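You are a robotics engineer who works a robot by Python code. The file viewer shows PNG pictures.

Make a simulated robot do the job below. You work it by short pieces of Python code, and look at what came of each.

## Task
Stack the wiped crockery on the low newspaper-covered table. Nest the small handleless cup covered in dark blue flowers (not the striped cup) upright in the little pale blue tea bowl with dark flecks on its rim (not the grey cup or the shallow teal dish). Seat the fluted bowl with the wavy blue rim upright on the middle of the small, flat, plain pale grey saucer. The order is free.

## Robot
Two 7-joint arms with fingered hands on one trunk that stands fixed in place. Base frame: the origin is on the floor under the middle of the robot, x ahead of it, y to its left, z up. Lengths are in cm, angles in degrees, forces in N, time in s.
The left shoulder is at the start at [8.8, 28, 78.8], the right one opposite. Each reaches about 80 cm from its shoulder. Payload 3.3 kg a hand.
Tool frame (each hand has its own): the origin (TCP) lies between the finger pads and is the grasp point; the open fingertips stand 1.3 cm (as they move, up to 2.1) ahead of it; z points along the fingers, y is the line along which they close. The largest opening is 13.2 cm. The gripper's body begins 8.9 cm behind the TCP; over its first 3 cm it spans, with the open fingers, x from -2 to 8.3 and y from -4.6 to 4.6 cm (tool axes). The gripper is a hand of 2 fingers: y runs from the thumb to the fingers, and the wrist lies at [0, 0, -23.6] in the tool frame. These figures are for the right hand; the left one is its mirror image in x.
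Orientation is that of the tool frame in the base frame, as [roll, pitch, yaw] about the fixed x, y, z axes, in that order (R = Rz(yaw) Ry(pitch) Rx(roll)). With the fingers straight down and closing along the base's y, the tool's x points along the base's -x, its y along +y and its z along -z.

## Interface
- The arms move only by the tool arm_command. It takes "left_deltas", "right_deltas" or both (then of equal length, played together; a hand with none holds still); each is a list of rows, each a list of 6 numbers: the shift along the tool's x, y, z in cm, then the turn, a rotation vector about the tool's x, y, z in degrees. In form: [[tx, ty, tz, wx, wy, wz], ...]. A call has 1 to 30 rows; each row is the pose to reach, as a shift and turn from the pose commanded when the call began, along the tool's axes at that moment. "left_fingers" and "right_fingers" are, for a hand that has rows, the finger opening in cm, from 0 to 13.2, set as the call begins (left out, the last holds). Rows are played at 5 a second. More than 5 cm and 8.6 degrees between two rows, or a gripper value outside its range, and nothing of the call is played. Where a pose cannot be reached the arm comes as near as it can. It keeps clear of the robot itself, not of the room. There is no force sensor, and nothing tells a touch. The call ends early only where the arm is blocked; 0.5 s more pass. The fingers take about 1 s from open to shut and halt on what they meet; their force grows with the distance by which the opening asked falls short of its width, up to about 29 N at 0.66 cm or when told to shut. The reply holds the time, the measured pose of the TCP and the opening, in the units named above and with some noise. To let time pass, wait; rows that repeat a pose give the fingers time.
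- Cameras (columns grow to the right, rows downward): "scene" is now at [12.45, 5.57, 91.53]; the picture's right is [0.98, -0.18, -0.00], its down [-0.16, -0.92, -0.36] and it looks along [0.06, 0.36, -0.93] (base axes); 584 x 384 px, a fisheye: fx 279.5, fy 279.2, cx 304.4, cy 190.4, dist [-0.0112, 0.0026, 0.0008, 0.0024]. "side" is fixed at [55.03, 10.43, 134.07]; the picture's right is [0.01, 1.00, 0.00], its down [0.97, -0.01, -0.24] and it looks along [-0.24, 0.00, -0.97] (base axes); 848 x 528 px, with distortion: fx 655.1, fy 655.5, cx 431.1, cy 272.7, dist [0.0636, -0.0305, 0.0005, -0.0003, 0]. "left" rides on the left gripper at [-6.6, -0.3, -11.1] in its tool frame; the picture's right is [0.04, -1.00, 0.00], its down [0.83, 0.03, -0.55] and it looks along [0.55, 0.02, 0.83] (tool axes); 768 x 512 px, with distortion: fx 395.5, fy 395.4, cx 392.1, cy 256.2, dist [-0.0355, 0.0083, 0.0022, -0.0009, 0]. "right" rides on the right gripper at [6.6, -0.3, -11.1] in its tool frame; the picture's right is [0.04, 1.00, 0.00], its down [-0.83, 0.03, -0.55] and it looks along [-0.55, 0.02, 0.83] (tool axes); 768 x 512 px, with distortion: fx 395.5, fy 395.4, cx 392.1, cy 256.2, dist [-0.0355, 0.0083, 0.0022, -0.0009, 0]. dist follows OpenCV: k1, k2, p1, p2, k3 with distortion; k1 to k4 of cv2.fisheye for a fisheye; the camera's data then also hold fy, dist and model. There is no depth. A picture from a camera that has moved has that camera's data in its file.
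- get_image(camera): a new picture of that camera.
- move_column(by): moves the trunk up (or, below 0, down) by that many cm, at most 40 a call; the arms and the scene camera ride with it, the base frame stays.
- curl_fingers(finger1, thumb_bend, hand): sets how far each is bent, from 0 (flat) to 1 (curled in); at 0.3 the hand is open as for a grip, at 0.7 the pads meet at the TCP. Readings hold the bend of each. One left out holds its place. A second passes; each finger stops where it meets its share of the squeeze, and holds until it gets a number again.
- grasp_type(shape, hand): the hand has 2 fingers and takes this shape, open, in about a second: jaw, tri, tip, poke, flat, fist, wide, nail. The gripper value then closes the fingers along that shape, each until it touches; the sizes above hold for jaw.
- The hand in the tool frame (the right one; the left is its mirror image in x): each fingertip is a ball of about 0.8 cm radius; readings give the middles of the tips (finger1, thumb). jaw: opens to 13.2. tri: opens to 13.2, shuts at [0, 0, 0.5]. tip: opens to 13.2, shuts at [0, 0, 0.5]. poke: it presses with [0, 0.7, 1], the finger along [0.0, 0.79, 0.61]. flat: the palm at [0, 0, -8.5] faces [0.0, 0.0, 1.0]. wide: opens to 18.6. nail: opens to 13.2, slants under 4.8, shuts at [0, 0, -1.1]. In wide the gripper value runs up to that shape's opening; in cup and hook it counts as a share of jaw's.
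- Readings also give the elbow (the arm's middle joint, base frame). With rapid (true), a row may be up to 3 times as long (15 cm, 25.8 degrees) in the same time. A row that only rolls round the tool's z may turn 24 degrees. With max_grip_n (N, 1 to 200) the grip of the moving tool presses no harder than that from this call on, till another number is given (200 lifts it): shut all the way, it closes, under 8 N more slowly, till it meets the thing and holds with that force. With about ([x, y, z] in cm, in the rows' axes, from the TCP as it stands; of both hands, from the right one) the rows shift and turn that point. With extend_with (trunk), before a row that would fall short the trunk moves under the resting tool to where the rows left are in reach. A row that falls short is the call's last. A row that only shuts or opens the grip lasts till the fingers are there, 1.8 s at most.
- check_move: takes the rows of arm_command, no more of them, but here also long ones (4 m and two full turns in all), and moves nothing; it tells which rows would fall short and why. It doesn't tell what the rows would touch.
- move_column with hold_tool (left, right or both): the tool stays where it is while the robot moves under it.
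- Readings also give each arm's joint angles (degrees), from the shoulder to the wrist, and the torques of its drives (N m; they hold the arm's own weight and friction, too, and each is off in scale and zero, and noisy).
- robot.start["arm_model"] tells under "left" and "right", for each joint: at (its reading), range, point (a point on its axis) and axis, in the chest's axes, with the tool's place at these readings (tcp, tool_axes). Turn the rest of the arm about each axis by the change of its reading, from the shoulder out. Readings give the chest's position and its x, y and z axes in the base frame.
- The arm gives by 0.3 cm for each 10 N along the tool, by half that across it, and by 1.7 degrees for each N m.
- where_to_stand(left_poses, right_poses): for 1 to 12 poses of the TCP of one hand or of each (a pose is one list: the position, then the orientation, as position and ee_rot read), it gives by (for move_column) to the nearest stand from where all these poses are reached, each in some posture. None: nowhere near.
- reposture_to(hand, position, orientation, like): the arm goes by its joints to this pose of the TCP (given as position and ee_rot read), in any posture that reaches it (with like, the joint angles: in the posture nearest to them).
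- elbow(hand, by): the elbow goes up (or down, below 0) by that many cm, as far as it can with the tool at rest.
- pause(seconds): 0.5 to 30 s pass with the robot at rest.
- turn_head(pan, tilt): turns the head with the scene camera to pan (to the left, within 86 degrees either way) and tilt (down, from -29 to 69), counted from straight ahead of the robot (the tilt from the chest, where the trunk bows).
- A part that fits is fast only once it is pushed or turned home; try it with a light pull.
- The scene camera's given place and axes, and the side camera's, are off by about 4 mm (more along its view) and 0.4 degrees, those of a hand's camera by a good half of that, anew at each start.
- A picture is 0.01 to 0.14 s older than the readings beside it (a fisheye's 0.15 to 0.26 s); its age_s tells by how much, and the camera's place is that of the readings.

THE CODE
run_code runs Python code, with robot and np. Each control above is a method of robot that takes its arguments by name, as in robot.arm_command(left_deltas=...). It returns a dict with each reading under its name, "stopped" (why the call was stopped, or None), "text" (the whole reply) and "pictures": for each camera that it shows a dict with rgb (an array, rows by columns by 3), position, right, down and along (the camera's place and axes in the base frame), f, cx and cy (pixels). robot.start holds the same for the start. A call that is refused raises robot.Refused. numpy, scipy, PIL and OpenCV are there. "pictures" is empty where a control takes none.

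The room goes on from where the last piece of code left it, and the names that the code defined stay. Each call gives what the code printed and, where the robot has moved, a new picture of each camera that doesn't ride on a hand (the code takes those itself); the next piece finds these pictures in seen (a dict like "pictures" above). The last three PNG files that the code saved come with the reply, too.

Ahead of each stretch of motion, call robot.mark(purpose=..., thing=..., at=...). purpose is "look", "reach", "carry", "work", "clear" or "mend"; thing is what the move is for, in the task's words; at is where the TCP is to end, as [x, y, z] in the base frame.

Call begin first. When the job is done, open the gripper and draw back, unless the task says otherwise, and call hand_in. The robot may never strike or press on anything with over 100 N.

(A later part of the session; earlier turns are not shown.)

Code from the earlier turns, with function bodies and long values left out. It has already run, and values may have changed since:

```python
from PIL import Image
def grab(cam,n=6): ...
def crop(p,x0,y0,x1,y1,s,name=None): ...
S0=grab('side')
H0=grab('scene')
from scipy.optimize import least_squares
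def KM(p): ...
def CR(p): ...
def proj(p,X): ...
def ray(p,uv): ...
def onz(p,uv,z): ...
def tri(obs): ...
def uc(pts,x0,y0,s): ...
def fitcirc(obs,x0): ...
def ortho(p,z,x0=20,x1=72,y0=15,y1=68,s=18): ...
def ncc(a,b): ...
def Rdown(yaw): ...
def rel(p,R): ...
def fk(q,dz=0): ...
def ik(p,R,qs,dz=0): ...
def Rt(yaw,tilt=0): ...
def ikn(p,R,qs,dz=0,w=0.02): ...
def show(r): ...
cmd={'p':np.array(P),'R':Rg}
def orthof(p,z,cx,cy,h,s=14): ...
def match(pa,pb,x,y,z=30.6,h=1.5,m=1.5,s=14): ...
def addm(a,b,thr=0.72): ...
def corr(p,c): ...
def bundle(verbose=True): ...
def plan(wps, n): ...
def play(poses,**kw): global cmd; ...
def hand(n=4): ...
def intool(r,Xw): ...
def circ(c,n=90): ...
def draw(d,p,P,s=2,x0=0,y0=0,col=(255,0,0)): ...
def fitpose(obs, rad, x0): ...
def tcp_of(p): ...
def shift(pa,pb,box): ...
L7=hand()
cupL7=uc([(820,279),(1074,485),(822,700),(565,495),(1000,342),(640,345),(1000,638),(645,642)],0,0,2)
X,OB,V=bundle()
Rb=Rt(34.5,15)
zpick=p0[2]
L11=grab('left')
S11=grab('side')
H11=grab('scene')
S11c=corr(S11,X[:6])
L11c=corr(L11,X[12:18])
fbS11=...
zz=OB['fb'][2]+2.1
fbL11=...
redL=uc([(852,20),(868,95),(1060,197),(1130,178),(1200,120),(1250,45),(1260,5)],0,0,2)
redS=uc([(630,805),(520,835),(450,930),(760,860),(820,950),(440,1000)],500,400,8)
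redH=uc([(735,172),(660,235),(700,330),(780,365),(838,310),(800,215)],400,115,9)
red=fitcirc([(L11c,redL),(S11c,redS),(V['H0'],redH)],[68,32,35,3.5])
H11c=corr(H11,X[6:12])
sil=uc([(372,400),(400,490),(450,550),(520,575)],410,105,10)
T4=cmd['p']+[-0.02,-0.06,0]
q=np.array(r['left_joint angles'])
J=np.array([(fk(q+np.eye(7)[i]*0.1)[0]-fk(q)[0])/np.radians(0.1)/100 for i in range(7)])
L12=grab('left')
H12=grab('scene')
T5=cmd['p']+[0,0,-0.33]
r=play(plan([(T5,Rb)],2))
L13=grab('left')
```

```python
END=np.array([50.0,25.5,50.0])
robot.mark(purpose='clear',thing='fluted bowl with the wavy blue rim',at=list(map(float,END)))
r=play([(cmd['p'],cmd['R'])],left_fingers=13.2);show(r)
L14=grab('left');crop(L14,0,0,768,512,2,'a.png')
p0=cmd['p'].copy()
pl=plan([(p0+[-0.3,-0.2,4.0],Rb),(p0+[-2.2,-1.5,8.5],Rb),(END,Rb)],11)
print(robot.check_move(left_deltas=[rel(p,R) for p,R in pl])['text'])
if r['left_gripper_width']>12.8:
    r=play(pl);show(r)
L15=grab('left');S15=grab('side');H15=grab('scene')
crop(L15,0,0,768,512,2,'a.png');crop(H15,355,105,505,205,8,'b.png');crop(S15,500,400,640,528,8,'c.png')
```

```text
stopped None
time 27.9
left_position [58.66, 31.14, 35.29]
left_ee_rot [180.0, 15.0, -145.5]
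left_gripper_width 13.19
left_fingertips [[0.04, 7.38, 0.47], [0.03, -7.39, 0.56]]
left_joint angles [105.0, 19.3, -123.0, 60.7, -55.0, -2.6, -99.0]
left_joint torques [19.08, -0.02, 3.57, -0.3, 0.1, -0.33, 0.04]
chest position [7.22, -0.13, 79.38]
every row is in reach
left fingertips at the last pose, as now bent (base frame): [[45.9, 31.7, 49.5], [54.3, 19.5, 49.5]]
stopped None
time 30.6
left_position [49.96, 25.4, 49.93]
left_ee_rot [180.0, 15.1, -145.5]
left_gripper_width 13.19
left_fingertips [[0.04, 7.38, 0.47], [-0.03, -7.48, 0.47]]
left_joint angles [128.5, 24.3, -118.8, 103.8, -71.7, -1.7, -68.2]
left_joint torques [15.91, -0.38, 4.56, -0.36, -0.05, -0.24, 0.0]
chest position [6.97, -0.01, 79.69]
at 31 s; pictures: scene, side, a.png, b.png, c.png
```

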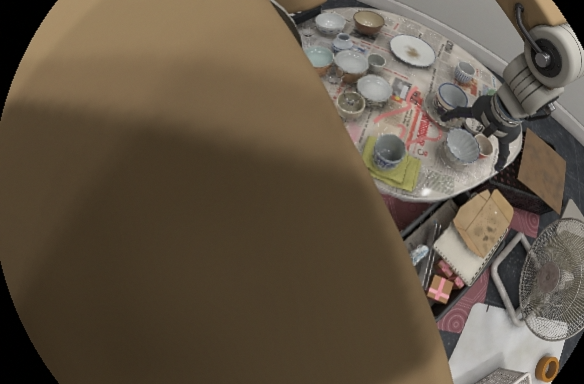

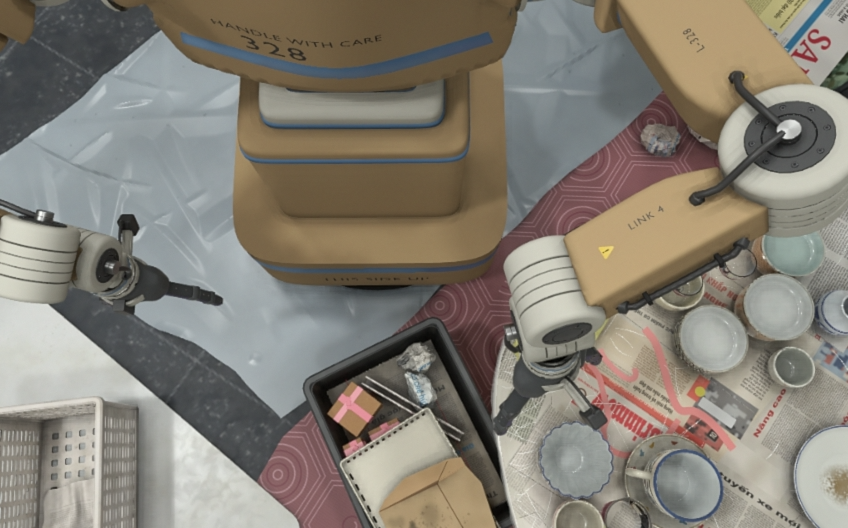

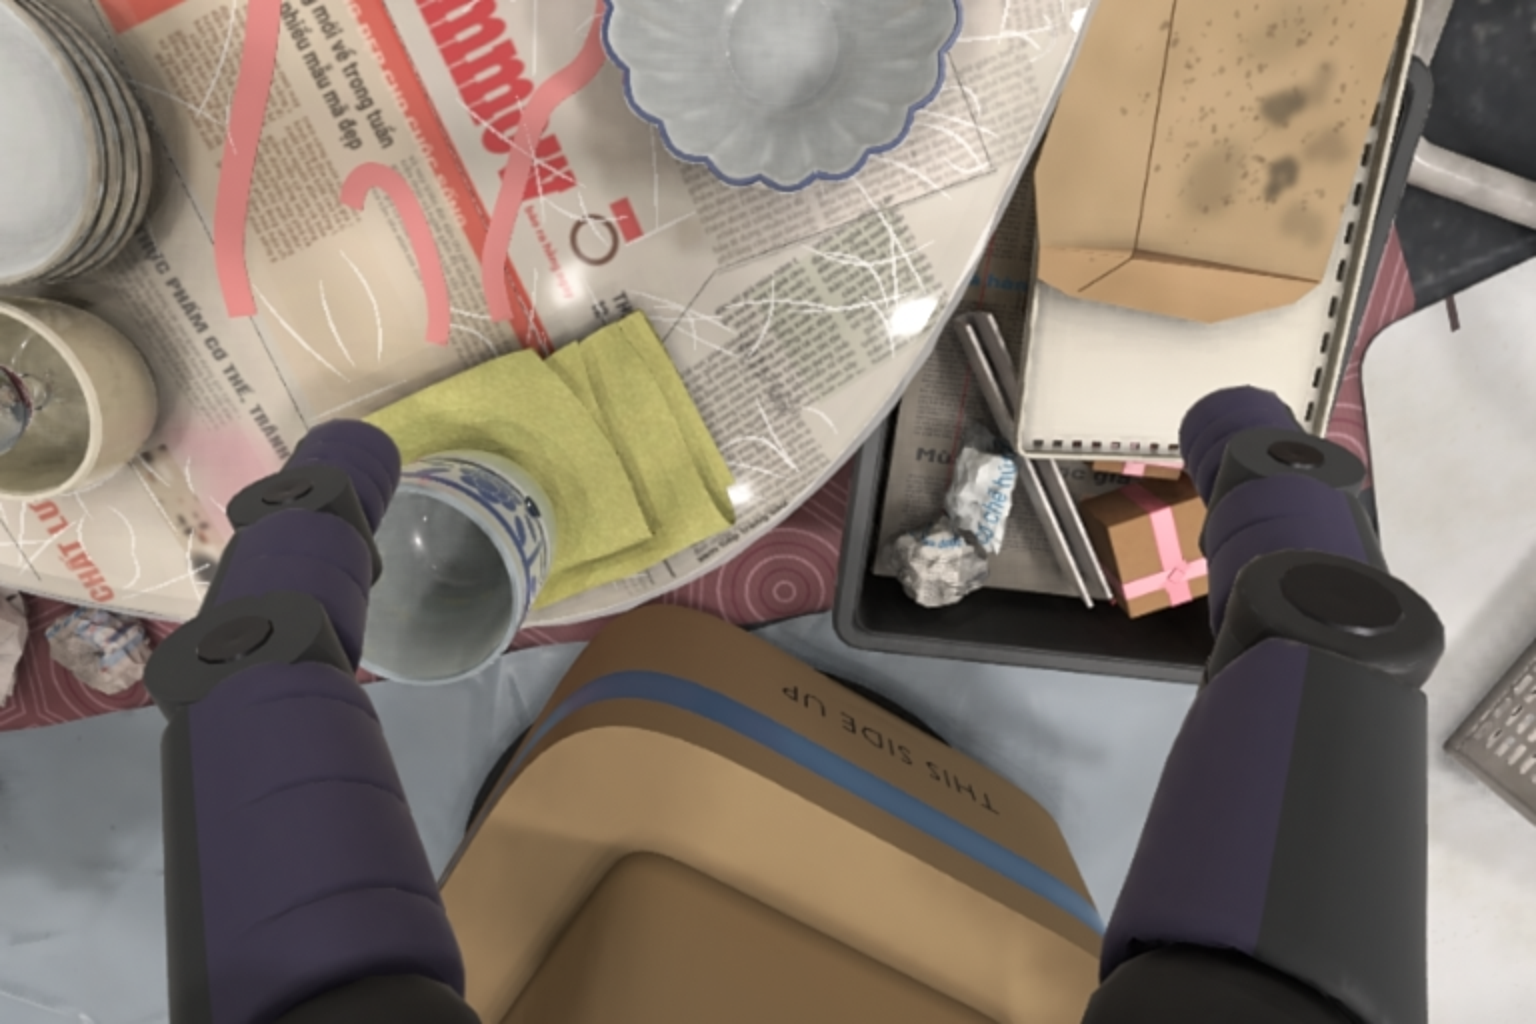

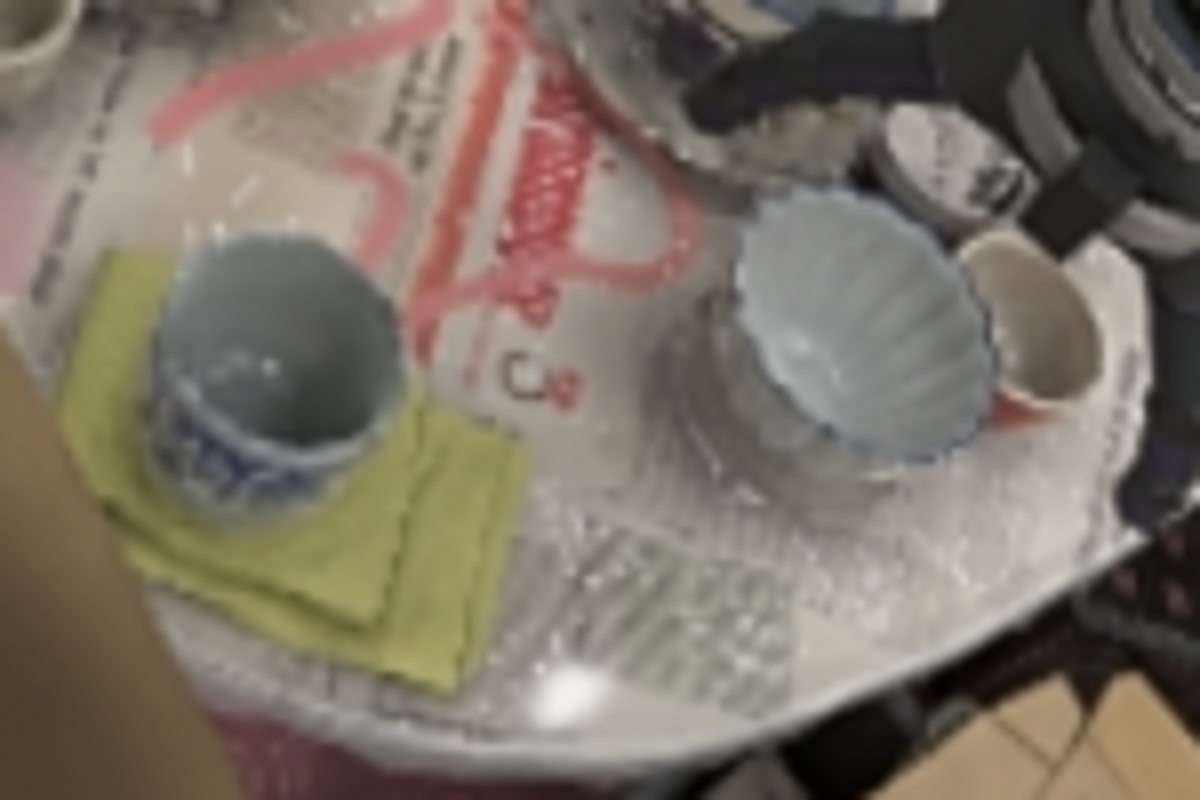

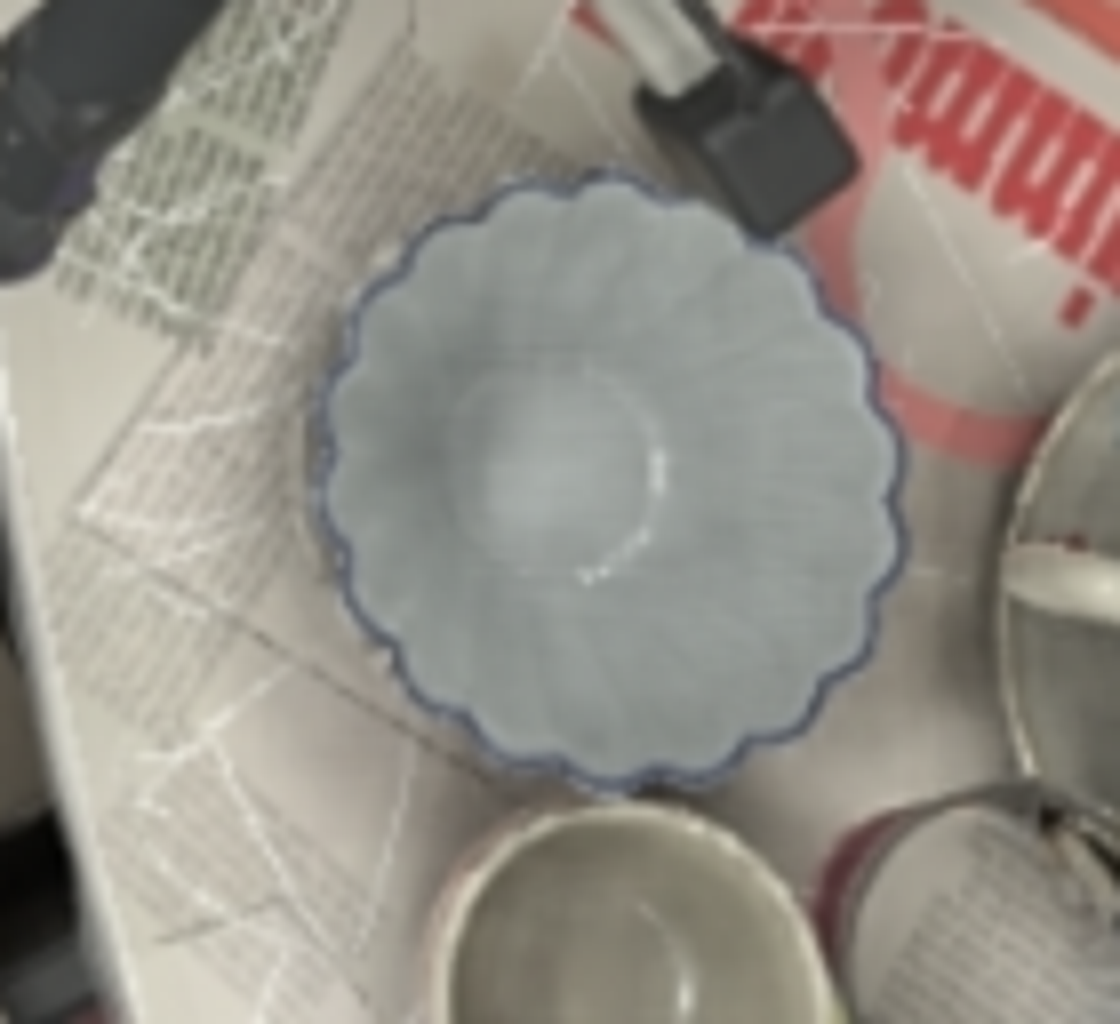

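```python
S15c=corr(S15,X[:6]);L15c=corr(L15,X[12:18]);H15c=corr(H15,X[6:12])
fS=uc([(612,168),(520,178),(430,220),(362,285),(318,400),(313,490),(345,600),(410,700),(495,765),(605,792),(710,785),(805,735),(872,650),(908,540),(905,445),(868,340)],500,400,8)
fL=uc([(603,35),(627,100),(672,152),(728,183),(790,191),(848,176),(900,140),(940,85),(963,20)],0,0,2)
print('bowl',fitpose([(S15c,fS),(L15c,fL)],5.26,[58.7,31.2,36.6]),'saucer',OB['sa'].round(2))
cL=uc([(420,488),(480,518),(520,575),(518,630),(480,670),(425,685),(365,668)],0,0,2)
print('cup',fitpose([(L15c,cL),(L7,cupL7)],3.72,[37.3,32,38.2]),'tea bowl',OB['tb'].round(2))
d=np.array(crop(H15,355,105,505,205,8));draw(d,H15c,circ(OB['sa'],50),8,355,105);draw(d,H15c,circ(OB['tb'],50),8,355,105);Image.fromarray(d).save('b.png')
im=Image.new('RGB',(1500,750));im.paste(crop(H0,290,0,540,220,3),(0,0));im.paste(crop(H15,290,0,540,220,3),(750,0));im.crop((0,0,1500,660)).save('a.png')
im=Image.new('RGB',(1472,696));im.paste(crop(S0,480,180,848,528,2),(0,0));im.paste(crop(S15,480,180,848,528,2),(736,0));im.save('c.png')
```

```text
bowl (array([58.73, 31.09, 36.65]), array([-3.2, -0.8]), np.float64(0.104)) saucer [58.74 31.15 31.15  4.85]
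cup (array([37.31, 31.97, 38.3 ]), array([-2.2, -1.6]), np.float64(0.103)) tea bowl [37.25 32.08 34.47  3.53]
at 31 s; pictures: b.png, a.png, c.png
```

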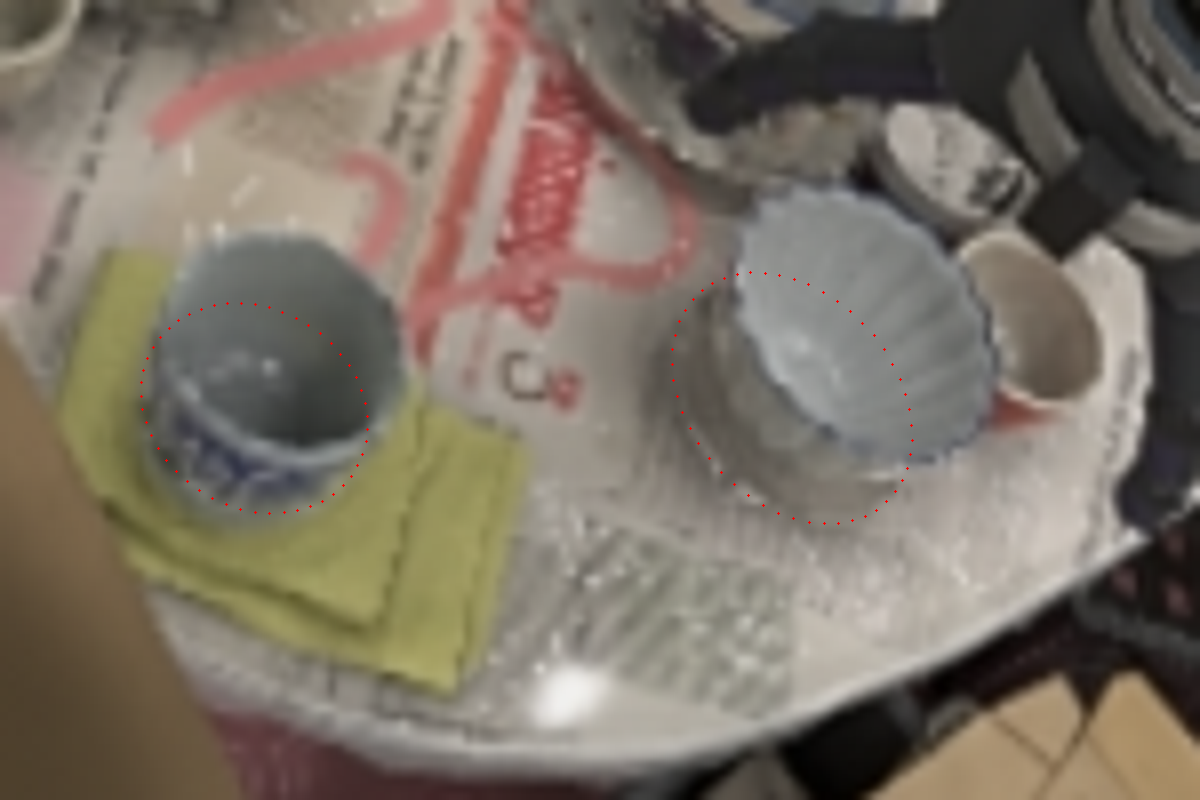

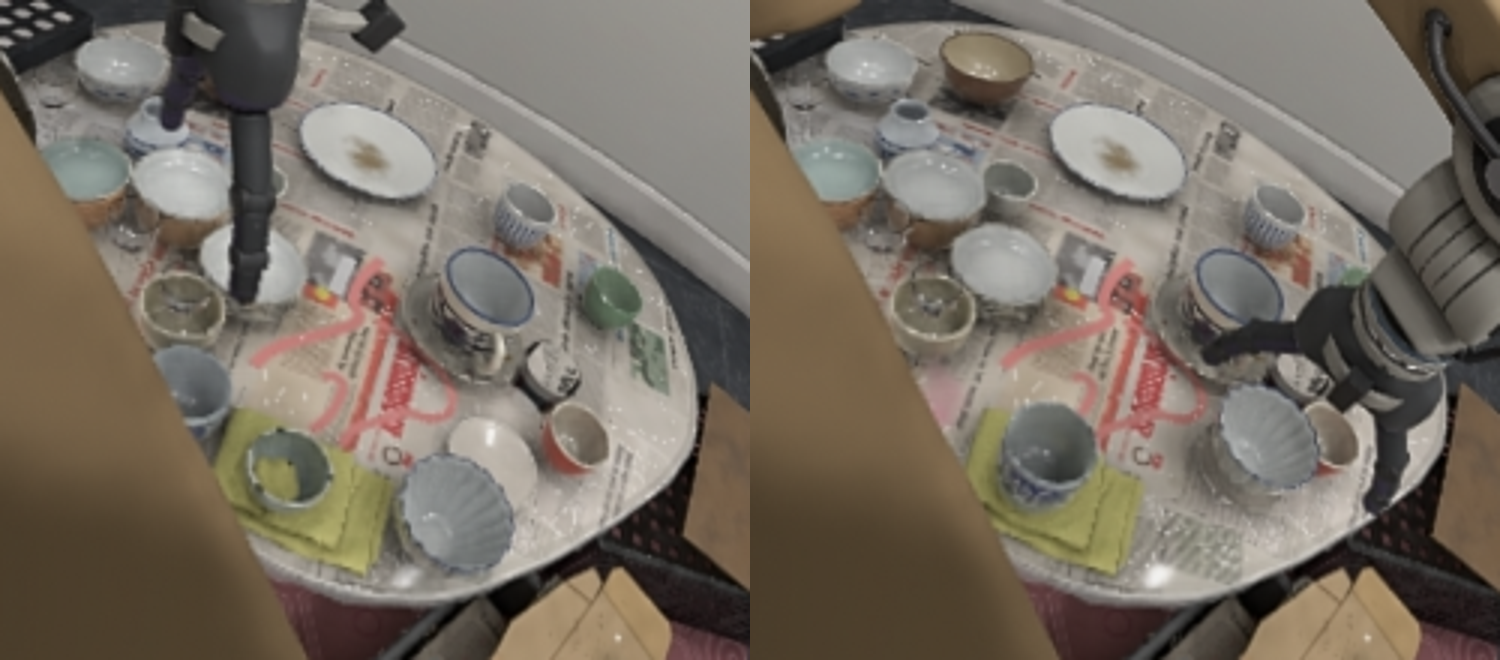

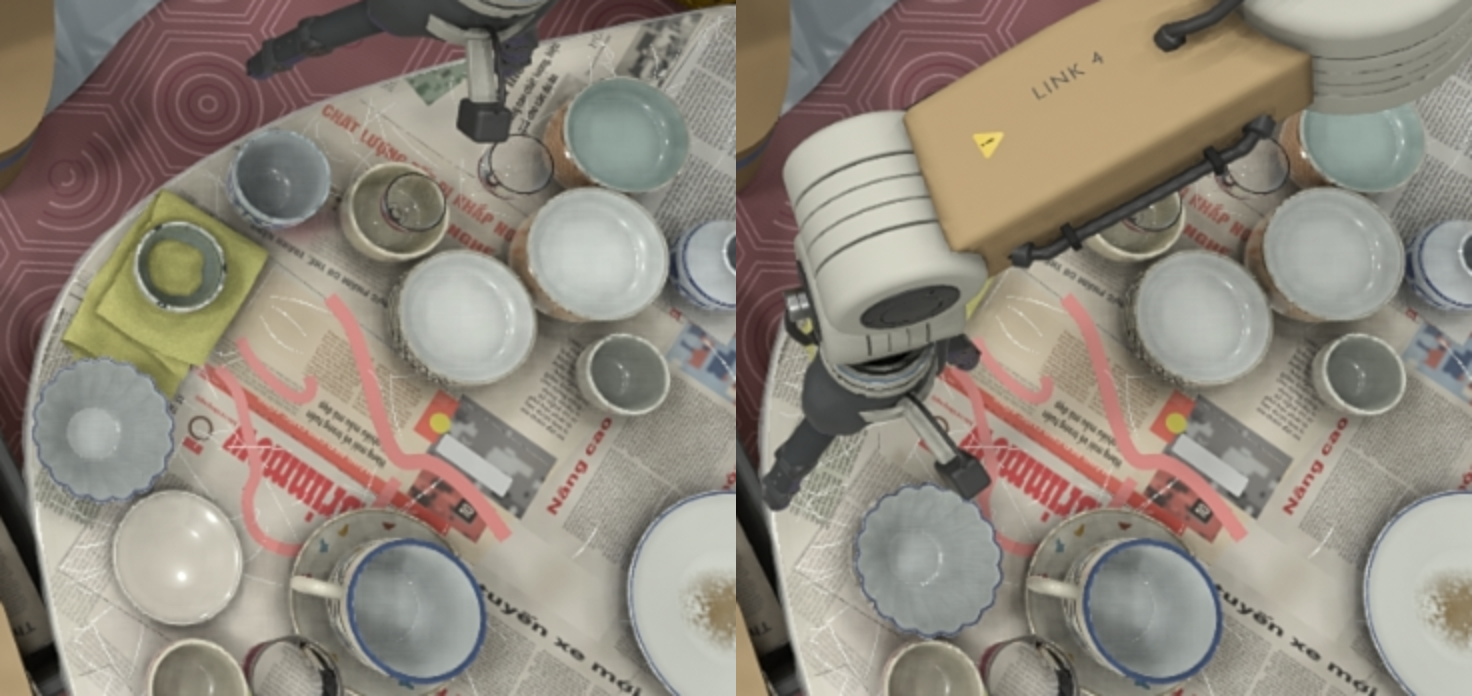

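Request:
hand_in()

```text
Handed in.
```

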